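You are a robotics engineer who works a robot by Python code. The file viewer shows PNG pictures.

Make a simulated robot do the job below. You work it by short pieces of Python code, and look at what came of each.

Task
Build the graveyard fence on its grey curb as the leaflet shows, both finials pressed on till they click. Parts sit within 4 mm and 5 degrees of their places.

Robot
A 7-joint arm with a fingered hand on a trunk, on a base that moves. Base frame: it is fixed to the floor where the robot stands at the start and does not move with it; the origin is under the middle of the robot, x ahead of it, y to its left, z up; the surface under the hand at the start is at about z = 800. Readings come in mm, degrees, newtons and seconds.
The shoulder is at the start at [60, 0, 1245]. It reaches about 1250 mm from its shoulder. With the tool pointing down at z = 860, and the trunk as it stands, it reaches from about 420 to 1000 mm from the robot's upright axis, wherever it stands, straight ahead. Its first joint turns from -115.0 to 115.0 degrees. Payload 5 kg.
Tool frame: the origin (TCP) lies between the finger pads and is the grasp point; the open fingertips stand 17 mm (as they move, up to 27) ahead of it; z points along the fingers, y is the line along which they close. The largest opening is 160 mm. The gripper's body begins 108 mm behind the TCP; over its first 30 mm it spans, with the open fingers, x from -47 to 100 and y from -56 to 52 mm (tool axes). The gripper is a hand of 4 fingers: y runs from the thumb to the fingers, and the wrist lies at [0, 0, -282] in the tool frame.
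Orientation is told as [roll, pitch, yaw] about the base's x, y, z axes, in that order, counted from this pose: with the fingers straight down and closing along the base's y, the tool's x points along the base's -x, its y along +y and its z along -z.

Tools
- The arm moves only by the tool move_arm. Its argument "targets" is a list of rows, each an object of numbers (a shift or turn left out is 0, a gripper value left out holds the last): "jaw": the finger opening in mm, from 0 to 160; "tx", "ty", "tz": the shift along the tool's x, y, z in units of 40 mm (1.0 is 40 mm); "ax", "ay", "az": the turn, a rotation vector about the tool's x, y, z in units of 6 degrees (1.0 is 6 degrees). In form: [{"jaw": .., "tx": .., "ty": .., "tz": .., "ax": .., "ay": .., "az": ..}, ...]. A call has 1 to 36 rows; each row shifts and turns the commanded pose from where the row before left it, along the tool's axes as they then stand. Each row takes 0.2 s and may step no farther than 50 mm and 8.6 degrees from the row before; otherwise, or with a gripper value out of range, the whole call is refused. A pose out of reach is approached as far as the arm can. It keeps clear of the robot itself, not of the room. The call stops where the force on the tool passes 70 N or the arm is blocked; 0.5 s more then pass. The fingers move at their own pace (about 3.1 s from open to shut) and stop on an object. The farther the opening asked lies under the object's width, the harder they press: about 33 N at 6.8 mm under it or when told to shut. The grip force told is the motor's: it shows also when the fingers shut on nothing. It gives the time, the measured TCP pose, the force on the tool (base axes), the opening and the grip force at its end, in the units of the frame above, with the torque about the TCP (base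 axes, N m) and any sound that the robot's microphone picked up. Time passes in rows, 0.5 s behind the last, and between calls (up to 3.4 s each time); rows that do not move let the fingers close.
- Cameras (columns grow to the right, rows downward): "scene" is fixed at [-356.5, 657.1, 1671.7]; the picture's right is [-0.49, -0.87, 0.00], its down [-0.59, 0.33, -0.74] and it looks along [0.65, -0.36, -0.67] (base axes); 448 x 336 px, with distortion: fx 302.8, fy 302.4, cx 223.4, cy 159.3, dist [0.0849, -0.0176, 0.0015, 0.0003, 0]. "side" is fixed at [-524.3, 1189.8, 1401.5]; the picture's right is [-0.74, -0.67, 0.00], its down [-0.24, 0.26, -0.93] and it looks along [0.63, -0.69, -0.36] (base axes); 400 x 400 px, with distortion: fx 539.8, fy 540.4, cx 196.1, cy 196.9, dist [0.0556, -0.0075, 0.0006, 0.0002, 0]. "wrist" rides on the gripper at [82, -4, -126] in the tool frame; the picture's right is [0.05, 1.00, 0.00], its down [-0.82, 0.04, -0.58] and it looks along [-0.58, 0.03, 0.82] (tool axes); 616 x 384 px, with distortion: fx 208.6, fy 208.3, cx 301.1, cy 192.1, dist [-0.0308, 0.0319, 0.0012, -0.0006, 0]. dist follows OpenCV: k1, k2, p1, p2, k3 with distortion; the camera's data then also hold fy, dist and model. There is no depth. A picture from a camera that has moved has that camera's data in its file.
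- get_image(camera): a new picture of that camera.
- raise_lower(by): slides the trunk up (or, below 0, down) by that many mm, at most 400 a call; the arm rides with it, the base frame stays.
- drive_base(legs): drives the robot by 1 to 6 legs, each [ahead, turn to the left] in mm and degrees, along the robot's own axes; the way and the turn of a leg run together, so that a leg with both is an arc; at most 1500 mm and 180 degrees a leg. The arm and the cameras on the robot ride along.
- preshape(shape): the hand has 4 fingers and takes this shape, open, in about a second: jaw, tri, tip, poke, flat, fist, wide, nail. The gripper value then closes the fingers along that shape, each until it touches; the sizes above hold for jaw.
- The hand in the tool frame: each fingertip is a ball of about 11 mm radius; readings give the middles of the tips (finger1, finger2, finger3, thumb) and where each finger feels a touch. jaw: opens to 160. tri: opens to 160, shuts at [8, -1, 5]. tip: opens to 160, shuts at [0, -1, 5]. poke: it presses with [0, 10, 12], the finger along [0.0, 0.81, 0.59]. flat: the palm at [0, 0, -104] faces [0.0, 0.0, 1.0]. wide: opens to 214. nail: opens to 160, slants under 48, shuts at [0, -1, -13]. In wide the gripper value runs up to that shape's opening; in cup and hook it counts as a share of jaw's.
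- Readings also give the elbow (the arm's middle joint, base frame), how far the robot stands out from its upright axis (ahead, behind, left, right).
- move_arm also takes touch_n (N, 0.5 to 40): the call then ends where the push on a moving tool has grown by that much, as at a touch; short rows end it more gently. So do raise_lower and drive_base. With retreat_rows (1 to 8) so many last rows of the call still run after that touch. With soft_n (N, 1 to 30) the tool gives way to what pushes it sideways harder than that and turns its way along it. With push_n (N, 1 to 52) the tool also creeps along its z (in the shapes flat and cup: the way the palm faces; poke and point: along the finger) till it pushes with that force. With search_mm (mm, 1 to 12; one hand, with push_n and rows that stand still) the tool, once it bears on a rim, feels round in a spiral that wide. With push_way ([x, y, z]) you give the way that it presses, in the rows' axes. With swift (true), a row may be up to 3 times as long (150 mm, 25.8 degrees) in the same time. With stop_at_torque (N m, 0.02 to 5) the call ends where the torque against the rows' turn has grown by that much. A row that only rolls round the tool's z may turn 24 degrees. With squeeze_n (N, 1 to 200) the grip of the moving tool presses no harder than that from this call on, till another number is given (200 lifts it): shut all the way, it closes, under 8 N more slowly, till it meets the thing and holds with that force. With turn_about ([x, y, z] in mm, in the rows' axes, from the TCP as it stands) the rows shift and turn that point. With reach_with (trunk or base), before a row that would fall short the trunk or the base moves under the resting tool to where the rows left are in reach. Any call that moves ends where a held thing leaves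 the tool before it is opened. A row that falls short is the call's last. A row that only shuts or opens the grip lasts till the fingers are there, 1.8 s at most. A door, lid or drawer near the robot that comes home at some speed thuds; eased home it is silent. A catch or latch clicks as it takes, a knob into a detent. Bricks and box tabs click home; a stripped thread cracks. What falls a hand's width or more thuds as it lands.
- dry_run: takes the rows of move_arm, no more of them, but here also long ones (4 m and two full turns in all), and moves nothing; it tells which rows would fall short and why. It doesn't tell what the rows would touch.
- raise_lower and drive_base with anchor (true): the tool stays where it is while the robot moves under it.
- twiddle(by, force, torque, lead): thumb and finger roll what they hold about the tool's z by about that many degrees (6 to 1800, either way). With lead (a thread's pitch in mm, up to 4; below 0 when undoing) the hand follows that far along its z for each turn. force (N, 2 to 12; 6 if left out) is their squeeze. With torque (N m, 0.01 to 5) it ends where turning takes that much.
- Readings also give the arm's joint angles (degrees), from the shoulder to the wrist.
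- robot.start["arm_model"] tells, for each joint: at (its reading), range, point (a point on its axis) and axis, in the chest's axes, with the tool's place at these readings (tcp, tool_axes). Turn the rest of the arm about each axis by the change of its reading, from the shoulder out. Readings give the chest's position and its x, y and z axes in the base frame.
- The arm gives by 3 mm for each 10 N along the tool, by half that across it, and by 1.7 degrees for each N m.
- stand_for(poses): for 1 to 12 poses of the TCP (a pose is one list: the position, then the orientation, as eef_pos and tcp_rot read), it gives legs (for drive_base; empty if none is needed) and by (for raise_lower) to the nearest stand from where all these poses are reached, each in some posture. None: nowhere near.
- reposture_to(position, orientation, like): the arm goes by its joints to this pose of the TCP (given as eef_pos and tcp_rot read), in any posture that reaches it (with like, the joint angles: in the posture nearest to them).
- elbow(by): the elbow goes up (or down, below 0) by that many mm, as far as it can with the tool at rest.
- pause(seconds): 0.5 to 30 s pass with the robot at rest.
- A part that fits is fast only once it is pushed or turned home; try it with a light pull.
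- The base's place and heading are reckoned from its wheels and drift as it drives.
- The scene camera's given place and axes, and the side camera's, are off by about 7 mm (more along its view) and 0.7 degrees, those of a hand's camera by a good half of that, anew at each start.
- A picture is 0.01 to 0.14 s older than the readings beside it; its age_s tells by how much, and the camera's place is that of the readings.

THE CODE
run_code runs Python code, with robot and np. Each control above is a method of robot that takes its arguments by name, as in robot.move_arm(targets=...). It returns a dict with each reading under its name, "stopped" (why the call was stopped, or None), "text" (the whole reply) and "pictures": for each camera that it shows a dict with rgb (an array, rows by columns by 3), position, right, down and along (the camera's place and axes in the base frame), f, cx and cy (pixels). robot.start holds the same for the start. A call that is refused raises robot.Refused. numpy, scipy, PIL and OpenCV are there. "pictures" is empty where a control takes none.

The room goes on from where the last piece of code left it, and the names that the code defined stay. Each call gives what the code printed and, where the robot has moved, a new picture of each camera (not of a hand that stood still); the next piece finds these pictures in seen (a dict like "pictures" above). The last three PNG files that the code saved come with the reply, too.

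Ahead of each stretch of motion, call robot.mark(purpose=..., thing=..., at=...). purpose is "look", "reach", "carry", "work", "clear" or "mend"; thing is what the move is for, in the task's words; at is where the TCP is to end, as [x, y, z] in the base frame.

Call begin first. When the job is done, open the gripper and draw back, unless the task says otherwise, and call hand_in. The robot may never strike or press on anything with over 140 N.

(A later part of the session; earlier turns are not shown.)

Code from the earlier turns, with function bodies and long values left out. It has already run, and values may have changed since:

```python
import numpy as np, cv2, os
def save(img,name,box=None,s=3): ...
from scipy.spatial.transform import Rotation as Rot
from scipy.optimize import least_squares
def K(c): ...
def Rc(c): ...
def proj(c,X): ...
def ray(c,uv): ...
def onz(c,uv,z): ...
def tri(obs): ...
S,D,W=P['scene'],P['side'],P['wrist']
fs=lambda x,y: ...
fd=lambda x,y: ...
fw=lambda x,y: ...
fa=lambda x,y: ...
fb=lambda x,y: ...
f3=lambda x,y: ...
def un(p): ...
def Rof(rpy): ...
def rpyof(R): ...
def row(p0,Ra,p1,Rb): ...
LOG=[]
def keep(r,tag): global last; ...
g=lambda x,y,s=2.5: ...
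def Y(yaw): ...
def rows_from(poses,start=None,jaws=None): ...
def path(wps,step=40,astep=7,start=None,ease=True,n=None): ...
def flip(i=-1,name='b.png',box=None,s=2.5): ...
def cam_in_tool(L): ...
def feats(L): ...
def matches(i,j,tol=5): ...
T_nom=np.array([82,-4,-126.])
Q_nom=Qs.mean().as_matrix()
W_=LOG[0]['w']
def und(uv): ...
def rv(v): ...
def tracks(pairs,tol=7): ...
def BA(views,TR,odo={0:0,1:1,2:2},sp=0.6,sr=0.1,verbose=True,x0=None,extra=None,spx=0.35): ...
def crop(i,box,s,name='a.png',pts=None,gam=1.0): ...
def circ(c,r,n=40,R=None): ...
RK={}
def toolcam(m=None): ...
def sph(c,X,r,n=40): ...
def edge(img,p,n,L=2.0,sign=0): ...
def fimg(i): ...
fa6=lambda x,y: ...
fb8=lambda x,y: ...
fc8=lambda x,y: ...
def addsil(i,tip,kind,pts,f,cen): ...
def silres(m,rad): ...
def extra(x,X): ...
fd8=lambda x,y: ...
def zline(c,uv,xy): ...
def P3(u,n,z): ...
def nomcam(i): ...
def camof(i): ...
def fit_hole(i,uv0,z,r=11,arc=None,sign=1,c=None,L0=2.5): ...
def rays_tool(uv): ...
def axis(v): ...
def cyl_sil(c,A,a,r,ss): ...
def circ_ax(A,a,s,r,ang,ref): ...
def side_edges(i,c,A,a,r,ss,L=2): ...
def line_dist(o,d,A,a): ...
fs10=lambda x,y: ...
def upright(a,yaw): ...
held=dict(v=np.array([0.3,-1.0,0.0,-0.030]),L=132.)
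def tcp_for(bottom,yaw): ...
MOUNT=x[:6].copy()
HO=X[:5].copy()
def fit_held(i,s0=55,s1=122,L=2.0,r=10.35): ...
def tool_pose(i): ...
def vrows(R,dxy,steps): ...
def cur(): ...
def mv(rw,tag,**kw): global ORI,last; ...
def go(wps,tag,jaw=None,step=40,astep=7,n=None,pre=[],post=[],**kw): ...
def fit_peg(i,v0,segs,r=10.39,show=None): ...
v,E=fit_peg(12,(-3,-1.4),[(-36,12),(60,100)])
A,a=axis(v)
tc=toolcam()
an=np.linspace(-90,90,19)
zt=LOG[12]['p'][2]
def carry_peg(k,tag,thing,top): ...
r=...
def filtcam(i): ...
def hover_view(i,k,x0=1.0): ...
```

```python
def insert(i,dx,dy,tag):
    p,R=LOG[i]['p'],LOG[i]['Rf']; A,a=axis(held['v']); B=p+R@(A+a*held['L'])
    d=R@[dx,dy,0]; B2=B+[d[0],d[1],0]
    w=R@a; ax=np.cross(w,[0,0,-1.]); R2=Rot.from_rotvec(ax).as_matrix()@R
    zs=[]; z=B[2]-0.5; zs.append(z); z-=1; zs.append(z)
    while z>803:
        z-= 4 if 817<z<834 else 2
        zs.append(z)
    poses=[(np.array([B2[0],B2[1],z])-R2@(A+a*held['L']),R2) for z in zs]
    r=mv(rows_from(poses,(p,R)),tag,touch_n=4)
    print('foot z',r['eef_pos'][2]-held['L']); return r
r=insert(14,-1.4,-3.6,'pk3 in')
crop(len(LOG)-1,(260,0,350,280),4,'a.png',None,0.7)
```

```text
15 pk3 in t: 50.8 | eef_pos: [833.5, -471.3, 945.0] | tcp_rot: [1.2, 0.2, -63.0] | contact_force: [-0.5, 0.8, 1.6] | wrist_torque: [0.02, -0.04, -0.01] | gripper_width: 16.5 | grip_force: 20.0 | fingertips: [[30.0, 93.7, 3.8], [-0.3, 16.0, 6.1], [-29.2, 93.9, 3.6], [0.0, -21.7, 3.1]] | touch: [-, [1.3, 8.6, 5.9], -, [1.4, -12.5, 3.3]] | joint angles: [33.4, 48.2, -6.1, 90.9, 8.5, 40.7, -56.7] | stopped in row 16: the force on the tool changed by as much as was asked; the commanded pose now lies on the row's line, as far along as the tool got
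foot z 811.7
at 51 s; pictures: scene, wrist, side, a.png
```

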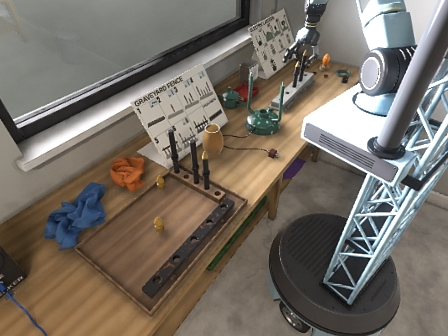

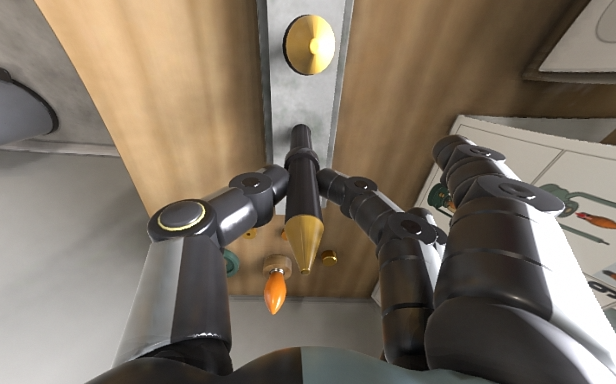

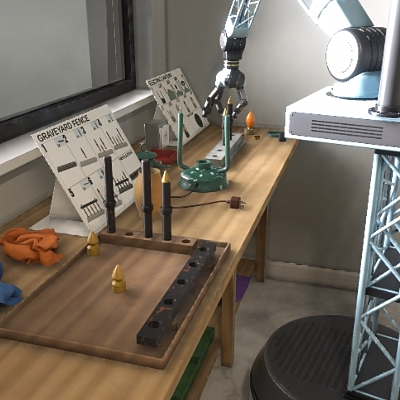

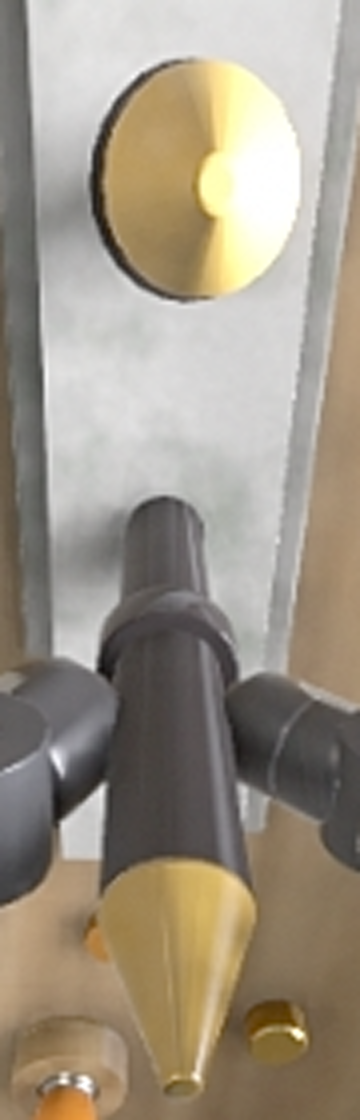

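```python
def release(thing,up,jaw=46):
    p,R=cur()
    robot.mark(purpose='clear',thing=thing,at=(p+[0,0,up]).tolist())
    return go([(p+[0,0,up],R)],'let go',pre=[dict(jaw=jaw)],step=35)
def to_rack(key,thing,z=938):
    p,R=cur(); u0,n0,z0=un(p)
    Rg=Y(26); tgt=np.array([*RK[key][:2],z])+Rg@[0,1.5,0]; ut,nt,_=un(tgt)
    robot.mark(purpose='reach',thing=thing,at=tgt.tolist())
    r=go([(P3(u0-90,n0-5,max(1100,z0+30)),Y(-58)),(P3(363,520+.3*(nt-520),1135),Y(-35)),(P3(50,520+.8*(nt-520),1130),Y(8)),(P3(ut+12,nt,1075),Y(25)),(P3(ut,nt,1015),Rg),(tgt,Rg)],'at '+key,step=42)
    return r
release('first tall picket',95)
r=to_rack('pk2','second tall picket')
i=len(LOG)-1
v,E=fit_peg(i,(LOG[i]['Rf'].T@(RK['pk2']-LOG[i]['p']))[:2],[(-36,12),(60,100)])
print('predicted',LOG[i]['Rf'].T@(RK['pk2']-LOG[i]['p']))
def show_peg(i,v,E,ztop=981):
    A,a=axis(v); tc=toolcam(); an=np.linspace(-90,90,19); zt=LOG[i]['p'][2]
    crop(i,(270,110,340,330),5,'a.png',[E,proj(tc,circ_ax(A,a,zt-830,10.8,an,[1,0,0])),proj(tc,circ_ax(A,a,zt-ztop,10.4,an,[1,0,0])),proj(tc,circ_ax(A,a,zt-914,14,an,[1,0,0]))],0.6)
show_peg(i,v,E)
```

```text
16 let go t: 53.5 | eef_pos: [834.2, -471.7, 1038.9] | tcp_rot: [1.2, 0.1, -63.0] | contact_force: [-0.4, 0.1, 0.5] | wrist_torque: [-0.02, 0.03, -0.01] | gripper_width: 44.9 | grip_force: 0.1 | fingertips: [[30.2, 123.8, -13.8], [-0.5, 32.9, 6.7], [-30.1, 124.5, -15.2], [-0.3, -35.6, 3.9]] | joint angles: [32.9, 41.3, -6.7, 90.1, 7.2, 48.4, -55.5]
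   err [ 0.7 -0.4 -1.1] rows 5
17 at pk2 t: 59.9 | eef_pos: [348.2, 347.0, 940.0] | tcp_rot: [-0.3, 0.0, 26.2] | contact_force: [-0.1, -0.3, -0.3] | wrist_torque: [-0.02, -0.03, -0.03] | gripper_width: 45.1 | grip_force: 0.1 | fingertips: [[30.2, 123.8, -13.8], [-0.5, 32.9, 6.7], [-30.1, 124.5, -15.2], [-0.3, -35.6, 3.9]] | joint angles: [-39.5, 38.1, 19.8, 118.6, -27.0, 27.8, -22.4]
   err [-0.94 -1.06  2.  ] rows 29
peg [-0.42 -0.81  0.04  0.  ] sd 0.29
predicted [ -1.33  -1.01 -67.89]
at 60 s; pictures: scene, wrist, side, a.png
```

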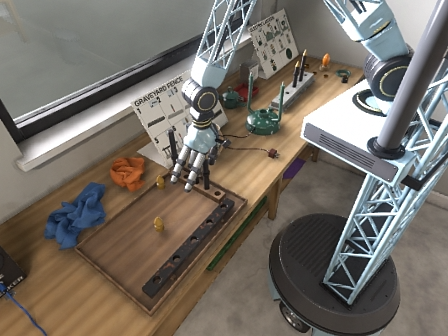

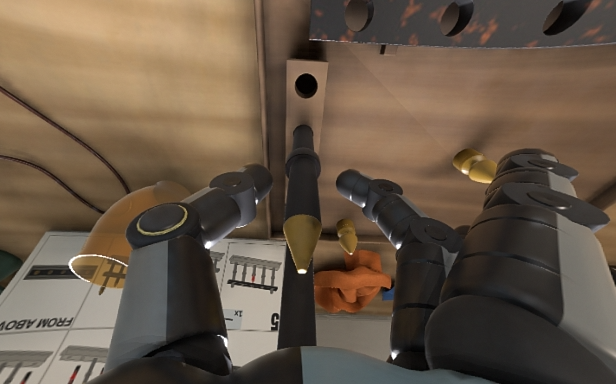

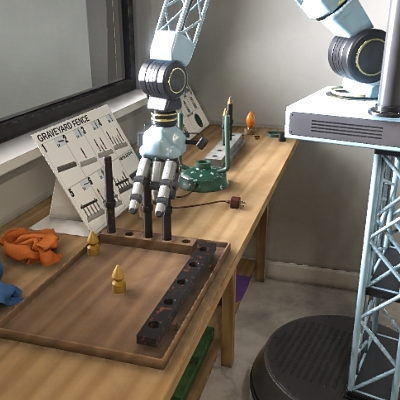

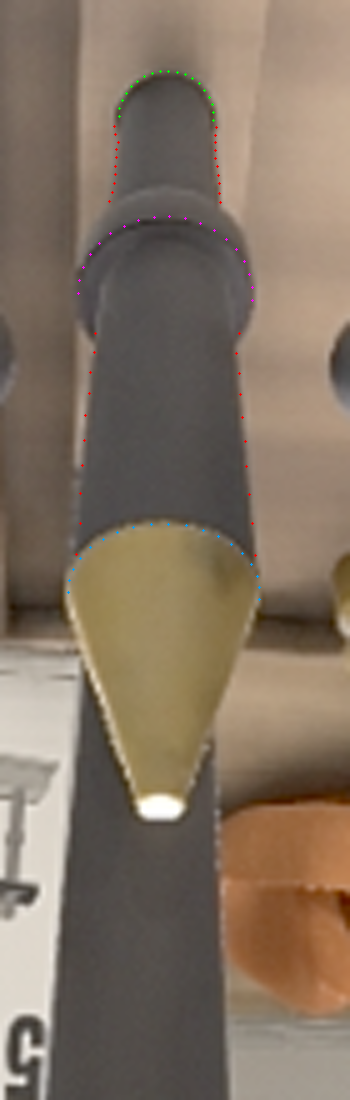

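```python
r=mv([dict(tx=-0.2/40,ty=0.7/40,tz=1.5/40,jaw=30),dict(jaw=0)],'grip pk2',squeeze_n=20)
held['v']=np.array([0.5,-1.4,0,-0.02])
if 15<r['gripper_width']<21:
    ut,nt,_=un(HO[1])
    r=carry_peg(1,'pk2 hover','second tall picket',[(P3(520,532,1175),Y(-56)),(P3(ut-14,nt,1095),Y(-63))])
    i=len(LOG)-1
    C,B,H=hover_view(i,1,0.5)
```

```text
18 grip pk2 t: 61.8 | eef_pos: [346.5, 348.1, 939.1] | tcp_rot: [-0.2, 0.0, 26.2] | contact_force: [-0.5, 0.4, -0.2] | wrist_torque: [0.03, 0.03, 0.0] | gripper_width: 17.0 | grip_force: 19.6 | fingertips: [[29.8, 114.3, -6.7], [-0.5, 16.4, 5.5], [-29.8, 114.3, -7.3], [0.0, -22.4, 3.9]] | touch: [-, [-0.3, 9.2, 5.7], -, [-0.8, -12.0, 3.8]] | joint angles: [-39.7, 38.3, 19.7, 118.4, -27.0, 27.7, -22.3]
29 every row is in reach
19 pk2 hover t: 68.2 | eef_pos: [762.8, -330.7, 980.7] | tcp_rot: [1.0, 0.0, -62.9] | contact_force: [0.4, 1.0, -0.6] | wrist_torque: [0.01, -0.07, 0.0] | gripper_width: 16.3 | grip_force: 19.7 | fingertips: [[29.2, 97.3, 3.7], [-0.5, 16.4, 5.5], [-29.6, 94.9, 4.5], [0.0, -22.4, 3.9]] | touch: [-, [-0.1, 8.7, 6.7], -, [0.6, -11.7, 3.1]] | joint angles: [24.2, 36.4, -4.9, 110.0, 6.4, 33.2, -46.4]
err [ 2.66 -1.06 -0.43]
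held [ 0.5  -1.03  0.   -2.15] r 10.35 sd 0.12
foot [ 761.46 -330.82  847.58] axis [  -0.14   -0.07 -100.  ] to hole (tool) [ 2.15 -2.2   8.04]
at 68 s; pictures: scene, wrist, side, a.png
```

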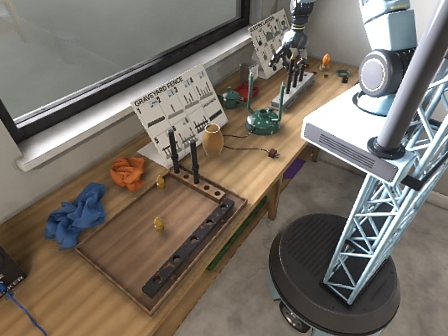

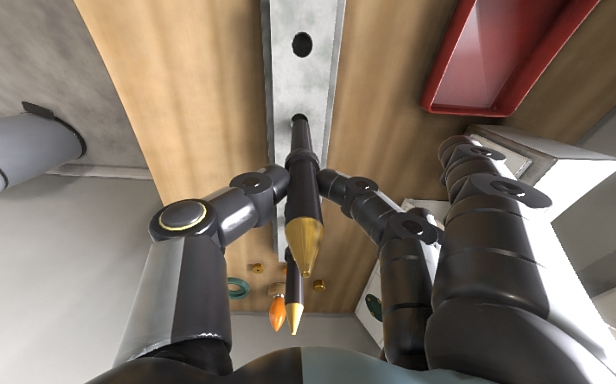

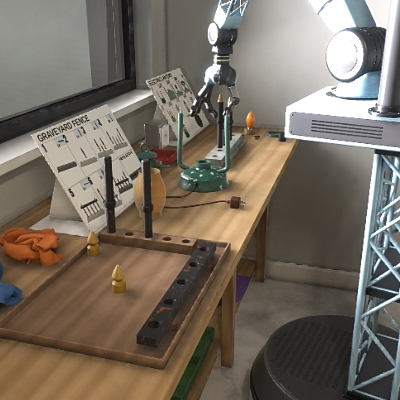

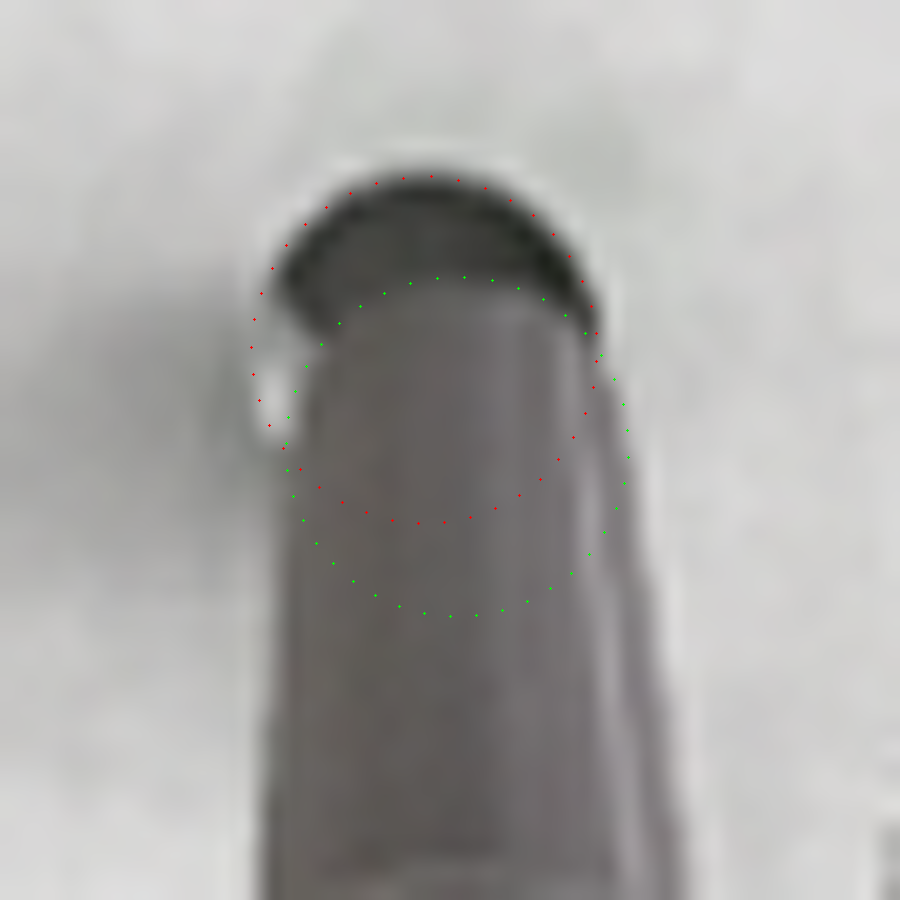

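```python
r=insert(19,2.6,-2.1,'pk2 in')
crop(len(LOG)-1,(260,0,350,345),3,'a.png',None,0.7)
```

```text
20 pk2 in t: 72.0 | eef_pos: [758.4, -328.0, 945.4] | tcp_rot: [1.1, 0.0, -62.9] | contact_force: [0.8, -0.2, 1.2] | wrist_torque: [0.03, -0.04, -0.01] | gripper_width: 16.3 | grip_force: 20.0 | fingertips: [[30.2, 94.8, 5.9], [0.4, 17.3, 5.9], [-29.6, 94.9, 4.5], [-1.1, -20.7, 2.8]] | touch: [-, [0.4, 9.2, 5.3], -, [-0.5, -11.4, 4.0]] | joint angles: [24.6, 39.4, -4.1, 110.6, 6.7, 29.4, -46.6] | stopped in row 17: the force on the tool changed by as much as was asked; the commanded pose now lies on the row's line, as far along as the tool got
foot z 812.3
at 72 s; pictures: scene, wrist, side, a.png
```

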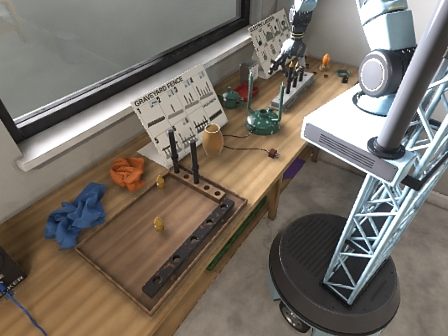

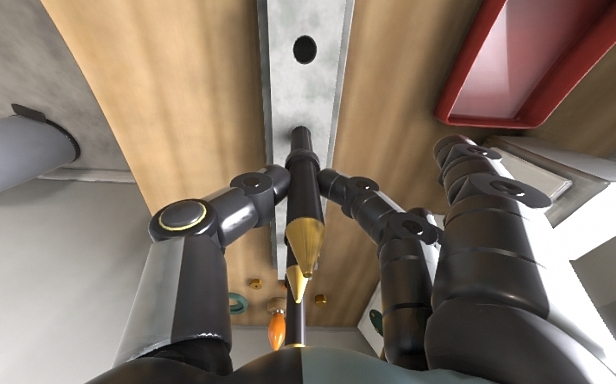

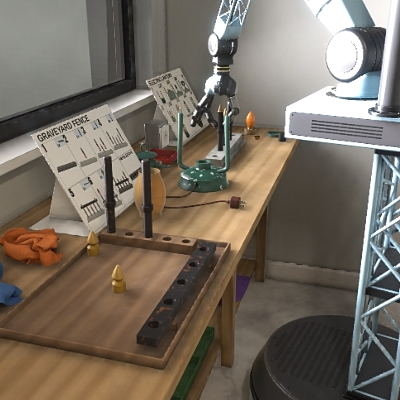

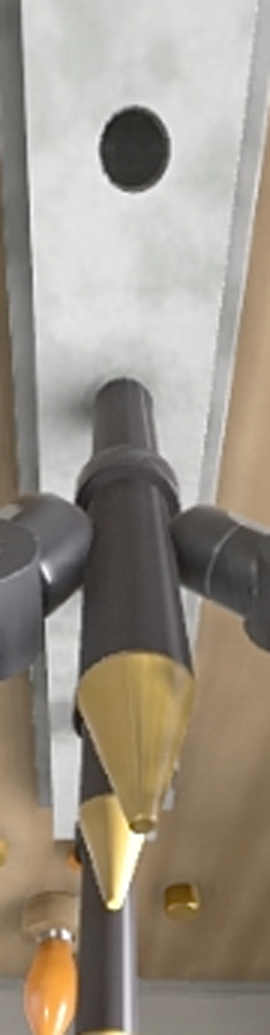

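```python
release('second tall picket',95)
r=to_rack('post2','first post',z=944)
i=len(LOG)-1
v,E=fit_peg(i,(LOG[i]['Rf'].T@(RK['post2']-LOG[i]['p']))[:2],[(-60,15),(65,105)])
print('predicted',LOG[i]['Rf'].T@(RK['post2']-LOG[i]['p']))
show_peg(i,v,E,1025)
```

```text
21 let go t: 74.7 | eef_pos: [760.2, -329.0, 1040.9] | tcp_rot: [1.1, 0.0, -62.9] | contact_force: [0.9, 0.7, 0.5] | wrist_torque: [0.04, 0.0, -0.02] | gripper_width: 46.1 | grip_force: 0.0 | fingertips: [[30.2, 122.9, -13.0], [-0.1, 34.1, 6.5], [-29.9, 125.7, -15.1], [-0.2, -36.2, 3.8]] | joint angles: [23.9, 30.9, -5.1, 109.9, 5.2, 38.6, -45.3]
   err [ 1.8 -1.   0.5] rows 5
22 at post2 t: 80.2 | eef_pos: [390.1, 371.5, 942.0] | tcp_rot: [0.2, -0.2, 25.9] | contact_force: [-0.2, -0.5, -0.6] | wrist_torque: [0.06, 0.02, 0.04] | gripper_width: 46.1 | grip_force: 0.0 | fingertips: [[30.2, 122.9, -13.0], [-0.1, 34.1, 6.5], [-29.9, 125.7, -15.1], [-0.2, -36.2, 3.8]] | joint angles: [-37.2, 40.2, 19.4, 113.0, -24.7, 30.6, -27.8]
   err [-4.3   0.77 -2.  ] rows 25
peg [-1.53 -4.74  0.08 -0.4 ] sd 0.35
predicted [ -3.59  -4.04 -86.56]
at 80 s; pictures: scene, wrist, side, a.png
```

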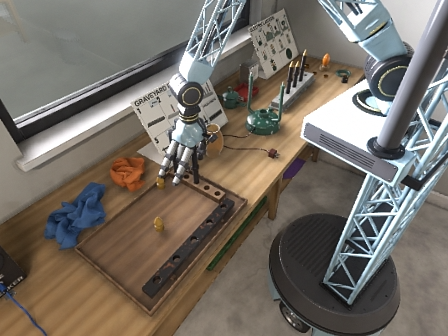

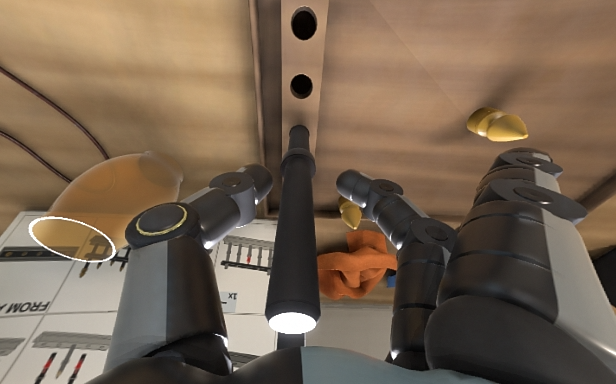

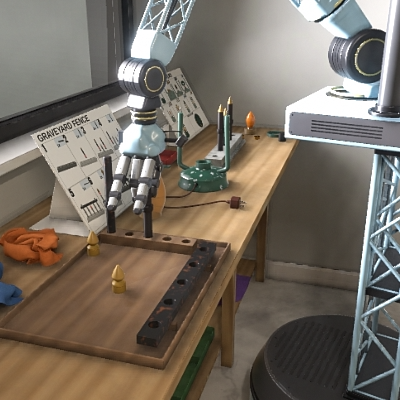

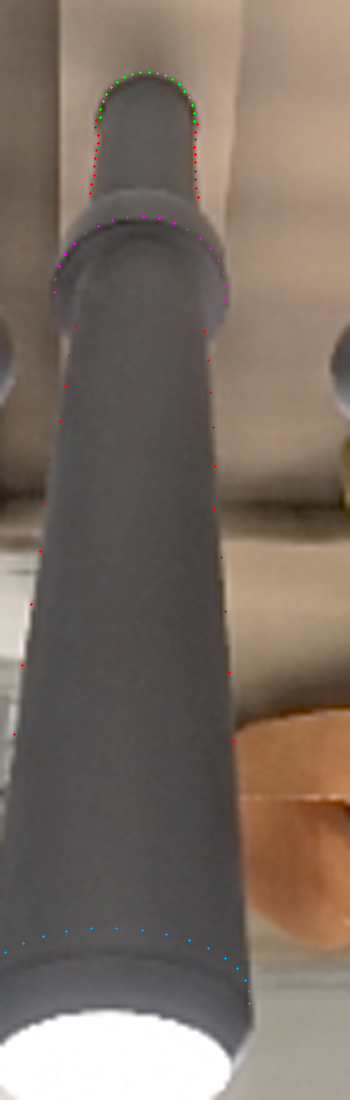

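```python
r=mv([dict(tx=-2.3/40,ty=-3.2/40,tz=-0.5/40,jaw=32),dict(jaw=0)],'grip post2',squeeze_n=20)
held['v']=np.array([0.3,-1.3,0,-0.02])
if 15<r['gripper_width']<21:
    ut,nt,_=un(HO[4])
    r=carry_peg(4,'post2 hover','first post',[(P3(600,534,1205),Y(-56)),(P3(780,nt-1,1190),Y(-62)),(P3(ut-12,nt,1135),Y(-63))])
    i=len(LOG)-1
    C,B,H=hover_view(i,4,0.3)
```

```text
23 grip post2 t: 82.3 | eef_pos: [395.0, 370.6, 942.0] | tcp_rot: [0.2, -0.2, 25.9] | contact_force: [0.0, 0.2, -0.6] | wrist_torque: [0.02, -0.01, 0.04] | gripper_width: 18.3 | grip_force: 20.0 | fingertips: [[30.7, 109.2, -3.3], [0.1, 16.5, 6.8], [-30.2, 111.6, -5.4], [0.0, -21.5, 3.5]] | touch: [-, [0.8, 8.8, 6.0], -, [1.6, -11.7, 3.4]] | joint angles: [-36.8, 40.1, 19.5, 113.0, -24.7, 30.6, -28.2]
35 every row is in reach
24 post2 hover t: 89.8 | eef_pos: [872.8, -543.9, 983.7] | tcp_rot: [0.9, 0.2, -63.0] | contact_force: [-0.5, 1.5, 0.5] | wrist_torque: [-0.01, 0.0, 0.0] | gripper_width: 17.5 | grip_force: 20.4 | fingertips: [[29.6, 94.6, 3.8], [0.1, 16.5, 6.8], [-29.6, 94.5, 4.5], [0.4, -21.7, 2.0]] | touch: [-, [0.8, 9.7, 5.7], -, [2.2, -11.9, 3.3]] | joint angles: [36.5, 51.6, -7.6, 77.7, 8.7, 51.0, -59.5]
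err [ 3.7  -2.58 -0.33]
held [ 0.3  -1.48  0.   -2.14] r 10.63 sd 0.37
foot [ 871.05 -544.42  847.67] axis [  -0.22   -0.09 -100.  ] to hole (tool) [ 3.95 -1.79  8.14]
at 90 s; pictures: scene, wrist, side, a.png
```

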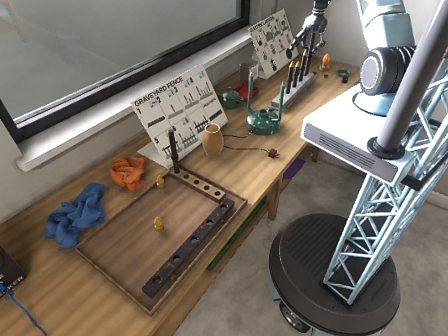

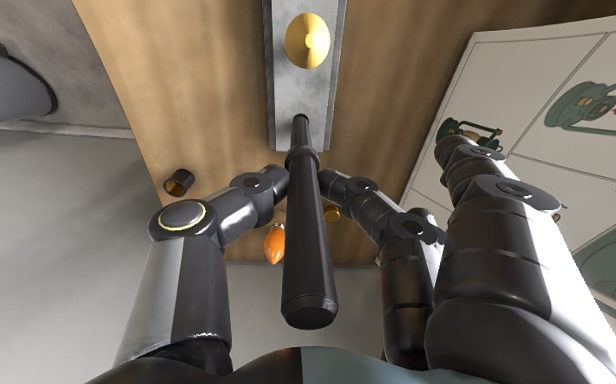

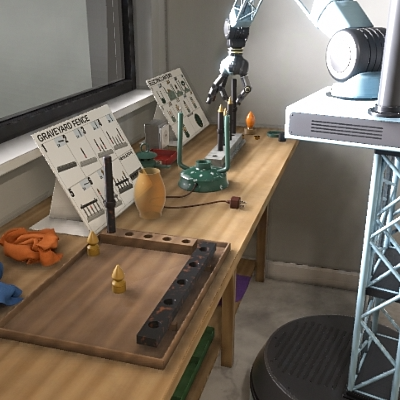

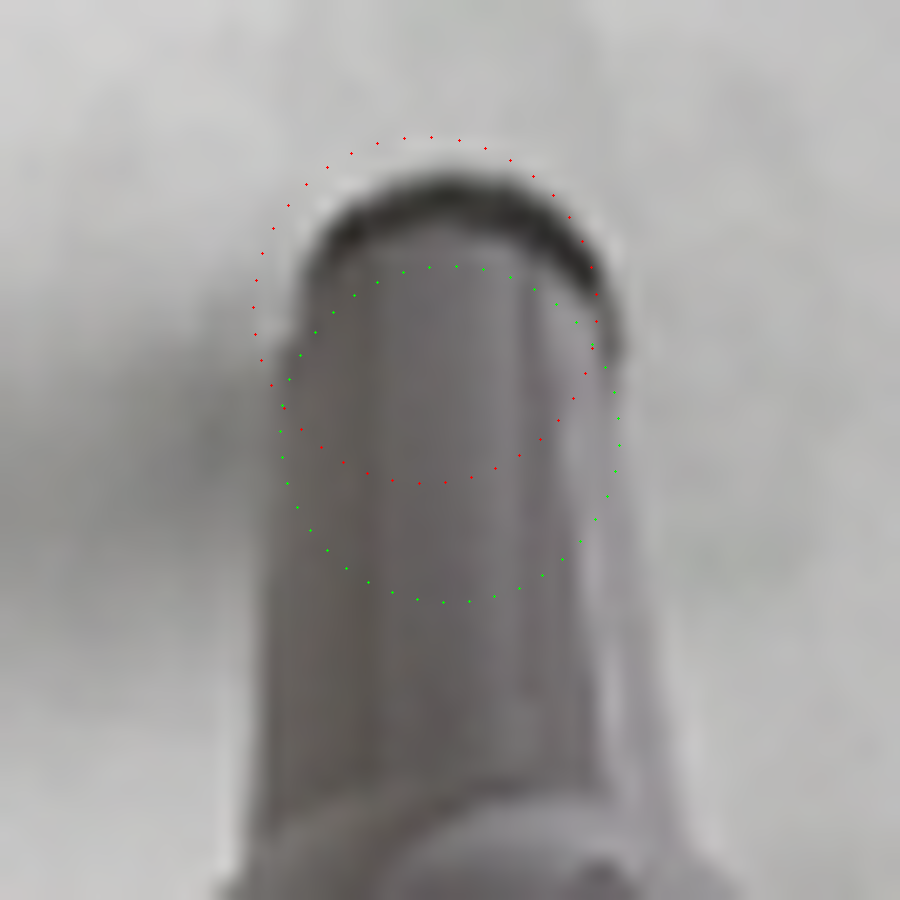

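```python
held['v'][0]=1.3; held['v'][2]=0.0095
r=insert(24,-0.5,-0.1,'post2 in')
crop(len(LOG)-1,(260,0,350,345),3,'a.png',None,0.7)
```

```text
25 post2 in t: 93.8 | eef_pos: [870.3, -541.2, 948.6] | tcp_rot: [1.1, -0.3, -63.0] | contact_force: [-0.4, 0.2, 1.0] | wrist_torque: [0.03, 0.04, 0.01] | gripper_width: 18.0 | grip_force: 20.1 | fingertips: [[29.6, 94.6, 3.8], [0.1, 16.5, 6.8], [-29.6, 94.5, 4.5], [0.4, -21.7, 2.0]] | touch: [-, [1.7, 8.8, 4.6], -, [2.6, -12.4, 2.8]] | joint angles: [36.7, 53.6, -7.1, 78.8, 8.8, 47.4, -59.7] | stopped in row 18: the force on the tool changed by as much as was asked; the commanded pose now lies on the row's line, as far along as the tool got
foot z 812.6
at 94 s; pictures: scene, wrist, side, a.png
```

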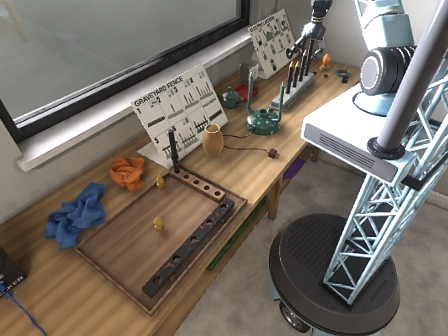

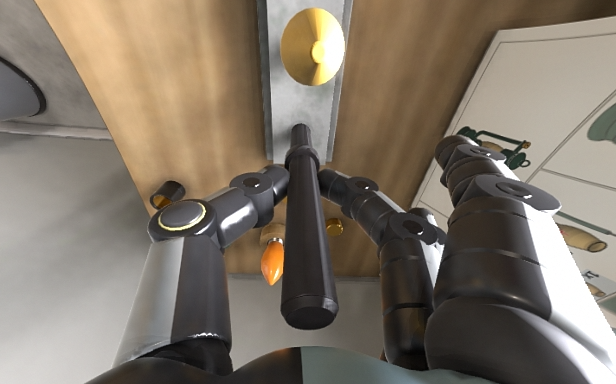

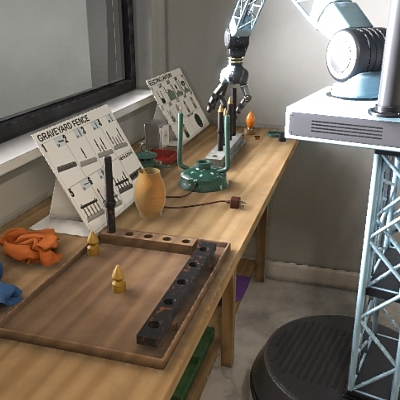

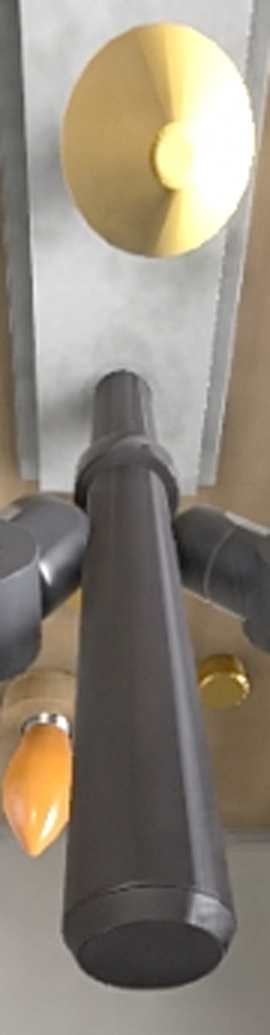

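```python
release('first post',112)
r=to_rack('post1','second post',z=944)
i=len(LOG)-1
v,E=fit_peg(i,(LOG[i]['Rf'].T@(RK['post1']-LOG[i]['p']))[:2],[(-60,15),(65,105)])
print('predicted',LOG[i]['Rf'].T@(RK['post1']-LOG[i]['p']))
show_peg(i,v,E,1025)
```

```text
26 let go t: 96.7 | eef_pos: [871.9, -542.2, 1061.5] | tcp_rot: [1.1, -0.2, -62.8] | contact_force: [0.7, -0.4, 0.3] | wrist_torque: [0.02, 0.02, 0.03] | gripper_width: 47.0 | grip_force: 0.0 | fingertips: [[30.4, 121.8, -11.4], [-0.2, 32.7, 6.1], [-30.2, 123.9, -14.8], [0.1, -36.3, 4.2]] | joint angles: [36.4, 46.1, -7.5, 77.5, 7.5, 56.0, -58.7]
   err [ 1.6 -1.   0.9] rows 6
27 at post1 t: 103.3 | eef_pos: [483.9, 414.0, 941.8] | tcp_rot: [-0.1, 0.3, 26.1] | contact_force: [0.0, 0.7, -1.1] | wrist_torque: [0.01, 0.02, 0.0] | gripper_width: 47.0 | grip_force: 0.1 | fingertips: [[30.4, 121.8, -11.4], [-0.2, 32.7, 6.1], [-30.0, 124.9, -14.4], [0.1, -36.3, 4.2]] | joint angles: [-33.6, 45.7, 18.1, 100.0, -21.0, 38.0, -38.6]
   err [-1.35 -0.05 -2.2 ] rows 31
peg [ 1.79 -1.51 -0.05 -0.09] sd 0.38
predicted [ -1.19  -2.03 -86.17]
at 103 s; pictures: scene, wrist, side, a.png
```

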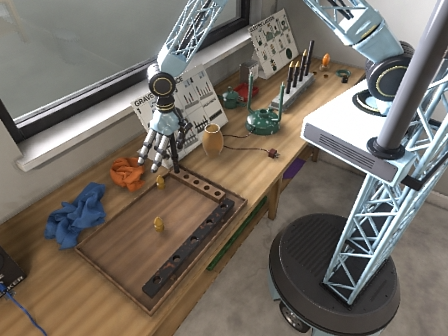

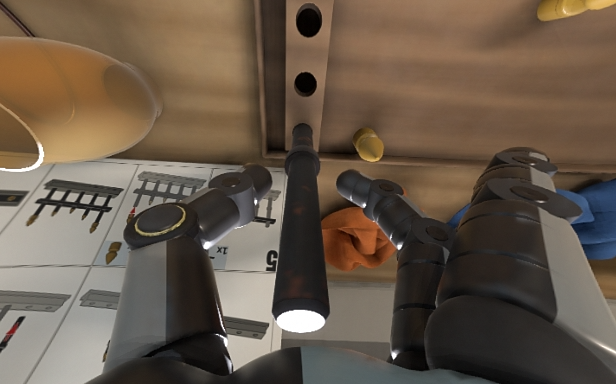

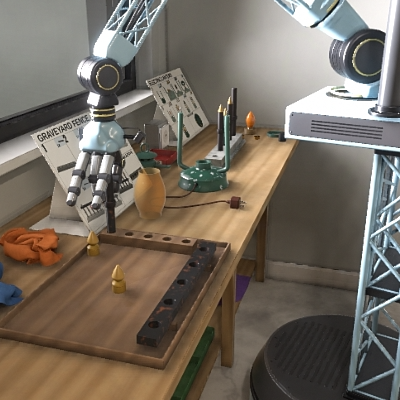

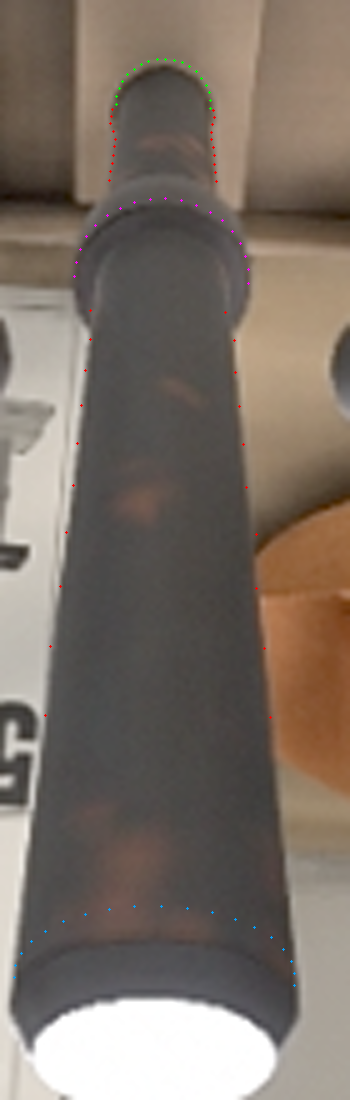

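```python
r=mv([dict(tx=0.2/40,jaw=32),dict(jaw=0)],'grip post1',squeeze_n=20)
held['v']=np.array([0.3,-1.4,0,-0.021])
if 15<r['gripper_width']<21:
    ut,nt,_=un(HO[0])
    r=carry_peg(0,'post1 hover','second post',[(P3(475,531,1190),Y(-53)),(P3(ut-8,nt,1100),Y(-62))])
    i=len(LOG)-1
    C,B,H=hover_view(i,0,0.3)
```

```text
28 grip post1 t: 105.6 | eef_pos: [483.8, 414.0, 941.9] | tcp_rot: [0.0, 0.2, 26.0] | contact_force: [0.9, 0.4, 0.0] | wrist_torque: [0.04, 0.01, -0.01] | gripper_width: 15.9 | grip_force: 19.6 | fingertips: [[30.3, 110.8, -4.0], [-0.9, 15.6, 6.2], [-29.9, 109.4, -3.1], [0.0, -22.6, 3.8]] | touch: [-, [0.7, 9.1, 5.5], -, [2.2, -12.0, 4.3]] | joint angles: [-33.5, 45.7, 18.1, 100.1, -21.0, 37.8, -38.5]
28 every row is in reach
29 post1 hover t: 111.7 | eef_pos: [724.2, -258.1, 983.4] | tcp_rot: [1.2, 0.0, -62.8] | contact_force: [-0.2, 0.5, -0.5] | wrist_torque: [0.04, -0.02, 0.02] | gripper_width: 16.0 | grip_force: 19.9 | fingertips: [[30.4, 95.2, 5.2], [-0.9, 15.6, 6.2], [-30.1, 94.5, 5.4], [-0.4, -21.8, 2.7]] | touch: [-, [1.3, 9.0, 6.2], -, [0.9, -12.2, 3.9]] | joint angles: [18.3, 32.2, -4.4, 118.0, 6.2, 28.9, -40.4]
err [ 0.52  0.72 -0.53]
held [ 0.3  -0.65  0.   -3.57] r 10.53 sd 0.29
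foot [ 721.67 -258.99  847.5 ] axis [ -1.33  -0.63 -99.99] to hole (tool) [-0.47  0.3   8.01]
at 112 s; pictures: scene, wrist, side, a.png
```

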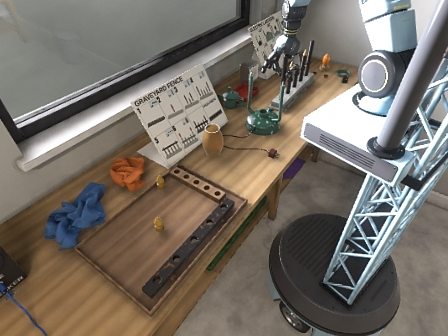

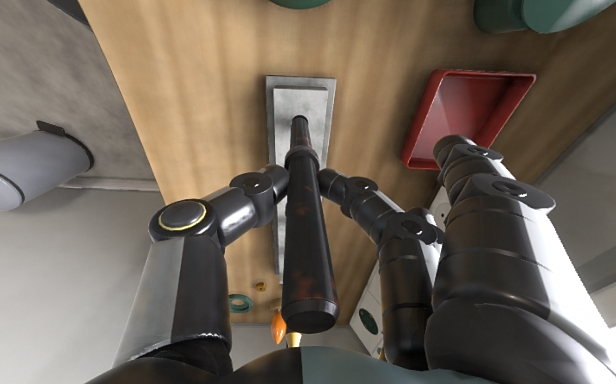

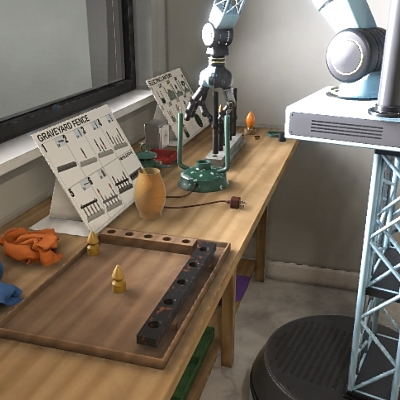

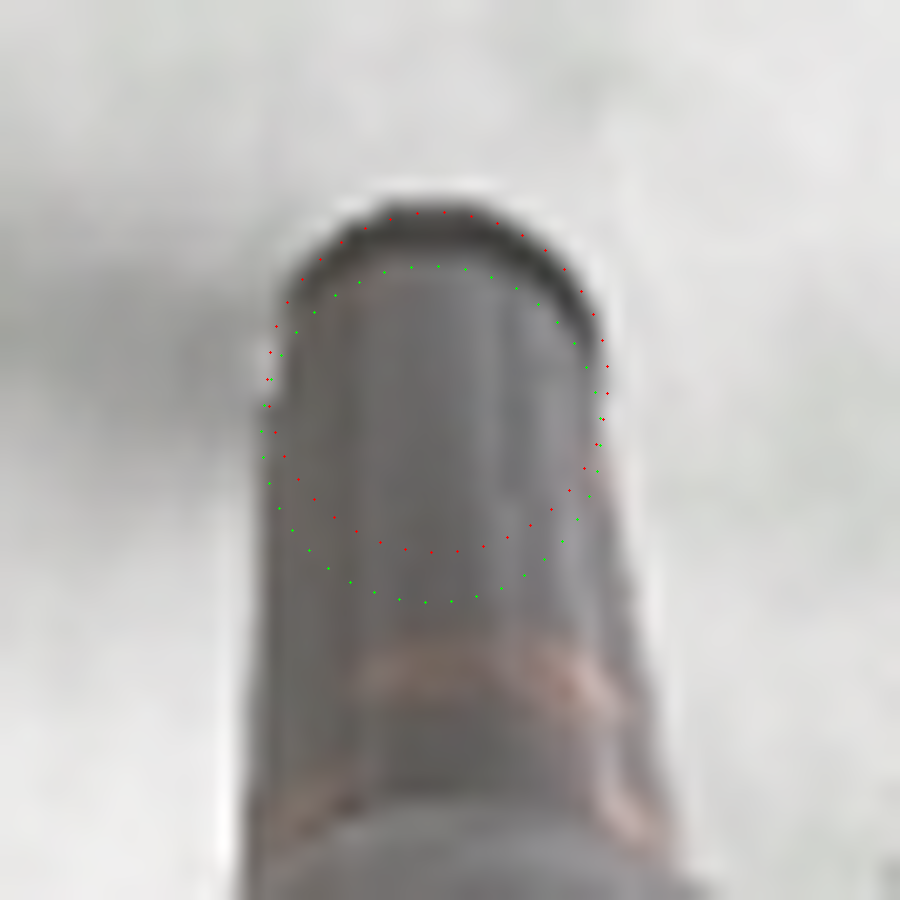

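```python
held['v']=np.array([1.2,-1.6,0.002,-0.0285])
r=insert(29,-0.5,0.1,'post1 in')
crop(len(LOG)-1,(260,0,350,345),3,'a.png',None,0.7)
```

```text
30 post1 in t: 115.7 | eef_pos: [722.0, -259.8, 946.5] | tcp_rot: [1.4, -0.1, -62.9] | contact_force: [0.7, -0.5, 1.3] | wrist_torque: [0.03, -0.04, -0.02] | gripper_width: 16.3 | grip_force: 19.8 | fingertips: [[30.4, 95.2, 5.2], [-0.9, 15.6, 6.2], [-30.1, 94.5, 5.4], [-0.4, -21.8, 2.7]] | touch: [-, [1.1, 8.5, 6.1], -, [1.7, -12.1, 4.4]] | joint angles: [19.2, 35.8, -3.5, 118.2, 6.6, 25.0, -41.0] | stopped in row 17: the force on the tool changed by as much as was asked; the commanded pose now lies on the row's line, as far along as the tool got
foot z 810.6
at 116 s; pictures: scene, wrist, side, a.png
```

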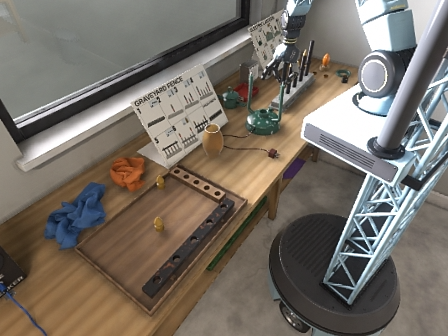

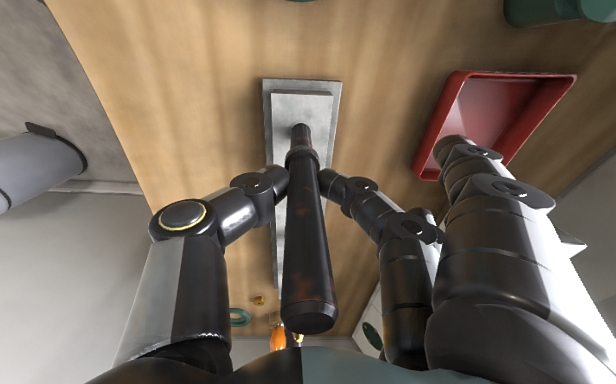

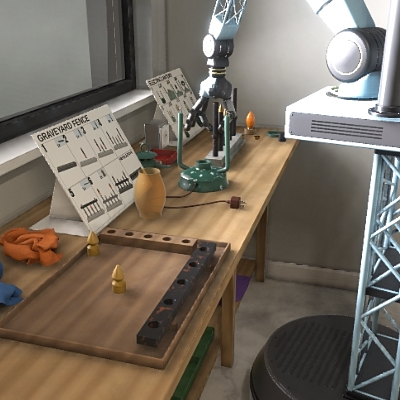

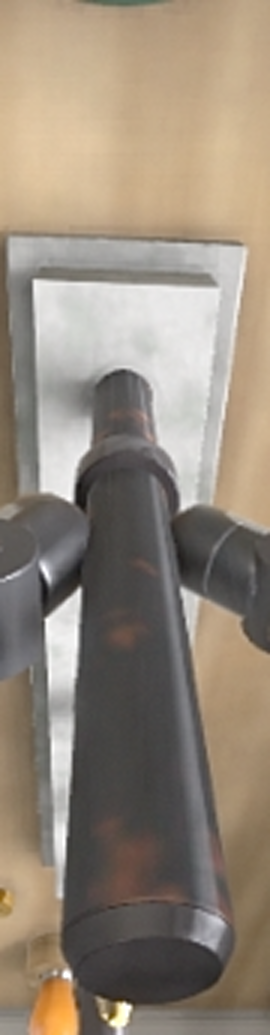

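```python
print([(i,j,len(matches(i,j,7))) for i,j in [(12,17),(17,22),(22,27),(5,22),(6,22),(6,17),(12,22),(3,12),(5,17)]]) if all('w' in LOG[k] for k in (12,17,22,27)) else 0
crop(12,(290,20,616,130),4.5,'a.png',None,0.6)
crop(17,(290,0,616,70),4.5,'b.png',None,0.6)
crop(D['rgb'],(120,230,235,375),8,'c.png',None,0.6)
```

```text
[(12, 17, 237), (17, 22, 159), (22, 27, 30), (5, 22, 52), (6, 22, 81), (6, 17, 60), (12, 22, 105), (3, 12, 34), (5, 17, 65)]
at 116 s; pictures: a.png, b.png, c.png
```

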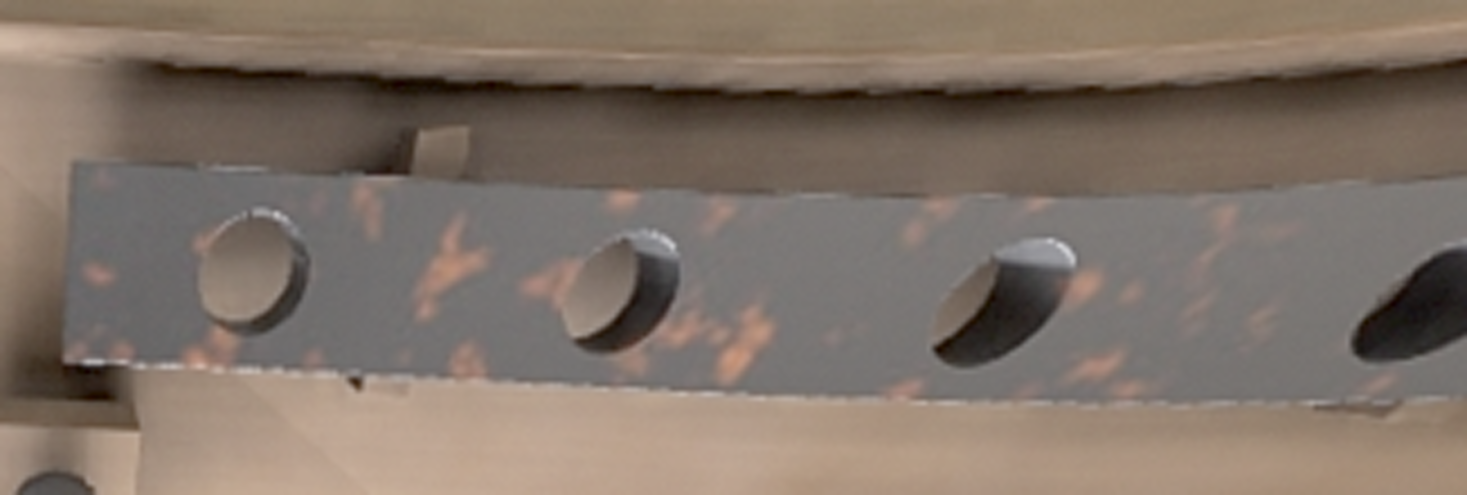

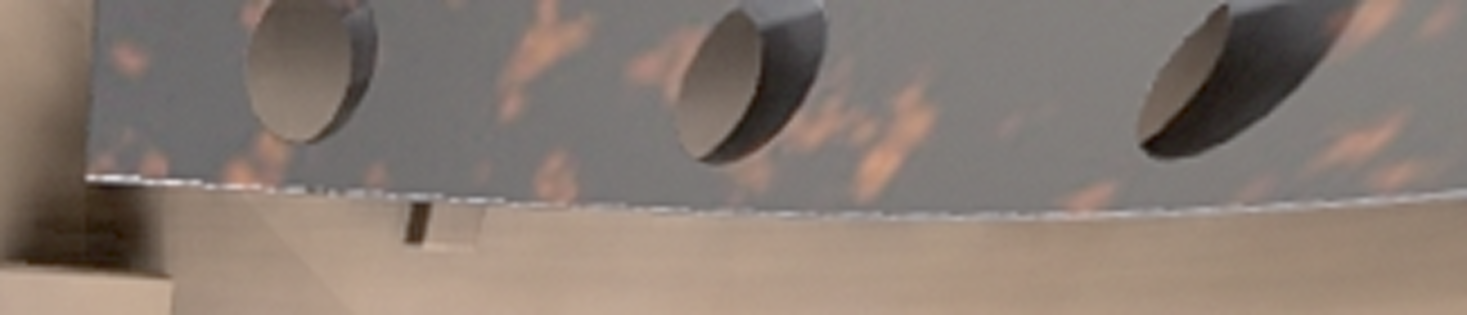

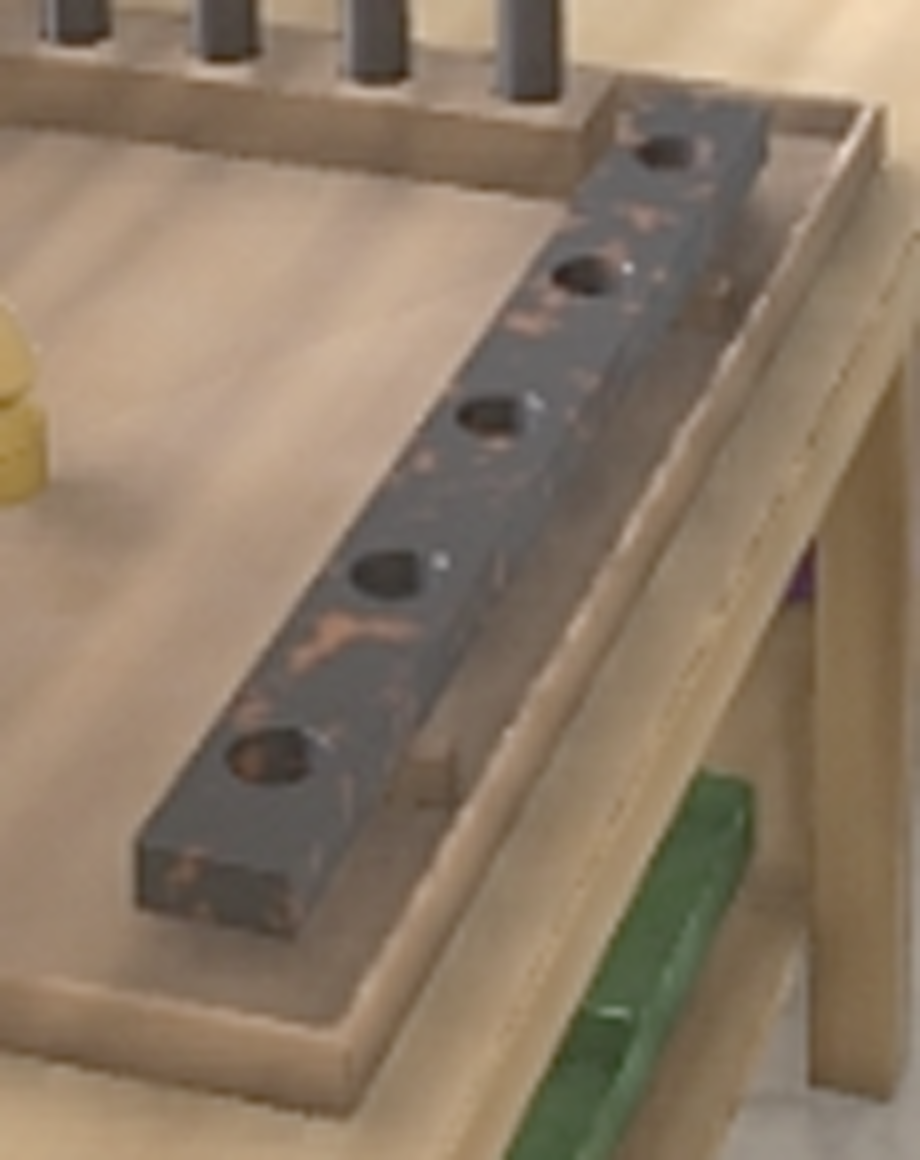

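```python
TR2=tracks([(3,5),(0,3),(0,5),(3,6),(5,6),(12,17),(17,22),(22,27),(5,22),(6,22),(6,17),(12,22),(3,12),(5,17),(6,27),(5,27),(5,12)],tol=4)
x,X,e=BA([0,3,5,6,12,17,22,27],TR2,extra=extra,sp=0.8)
MOUNT2=x[:6].copy()
U=np.array([un(q) for q in X]); m=(U[:,1]>335)&(U[:,1]<385)&(U[:,0]<-150)&(U[:,0]>-450)&(U[:,2]>820)
print(np.sort(U[m][:,2]))
```

```text
mount [-1.34 -0.17  3.82 -0.16  0.78  0.06] +- [0.36 0.58 0.5  0.14 0.17 0.12] median px 0.14 851
0 [-6.35  0.9  -0.34  0.01  0.08  0.27]
3 [ 0.13  0.77  0.75 -0.03  0.12  0.05]
5 [-0.87  0.18  0.48  0.11 -0.11 -0.06]
6 [-0.5  -1.31 -0.4  -0.02 -0.05  0.04]
12 [ 0.78  1.12  0.49 -0.05 -0.02  0.08]
17 [-0.38 -0.19 -0.11  0.06  0.03 -0.03]
22 [-0.05 -0.25 -0.34 -0.02 -0.01  0.  ]
27 [ 0.9  -0.31 -0.53  0.   -0.04 -0.06]
[829.83 830.89 833.   833.28 833.44 833.45 833.54 833.68 834.02 834.17 834.34 834.48 834.59 834.59 834.61 834.68 835.19 835.19 835.31 835.44 835.69
 835.76]
at 116 s; pictures: none, as the robot has not moved
```

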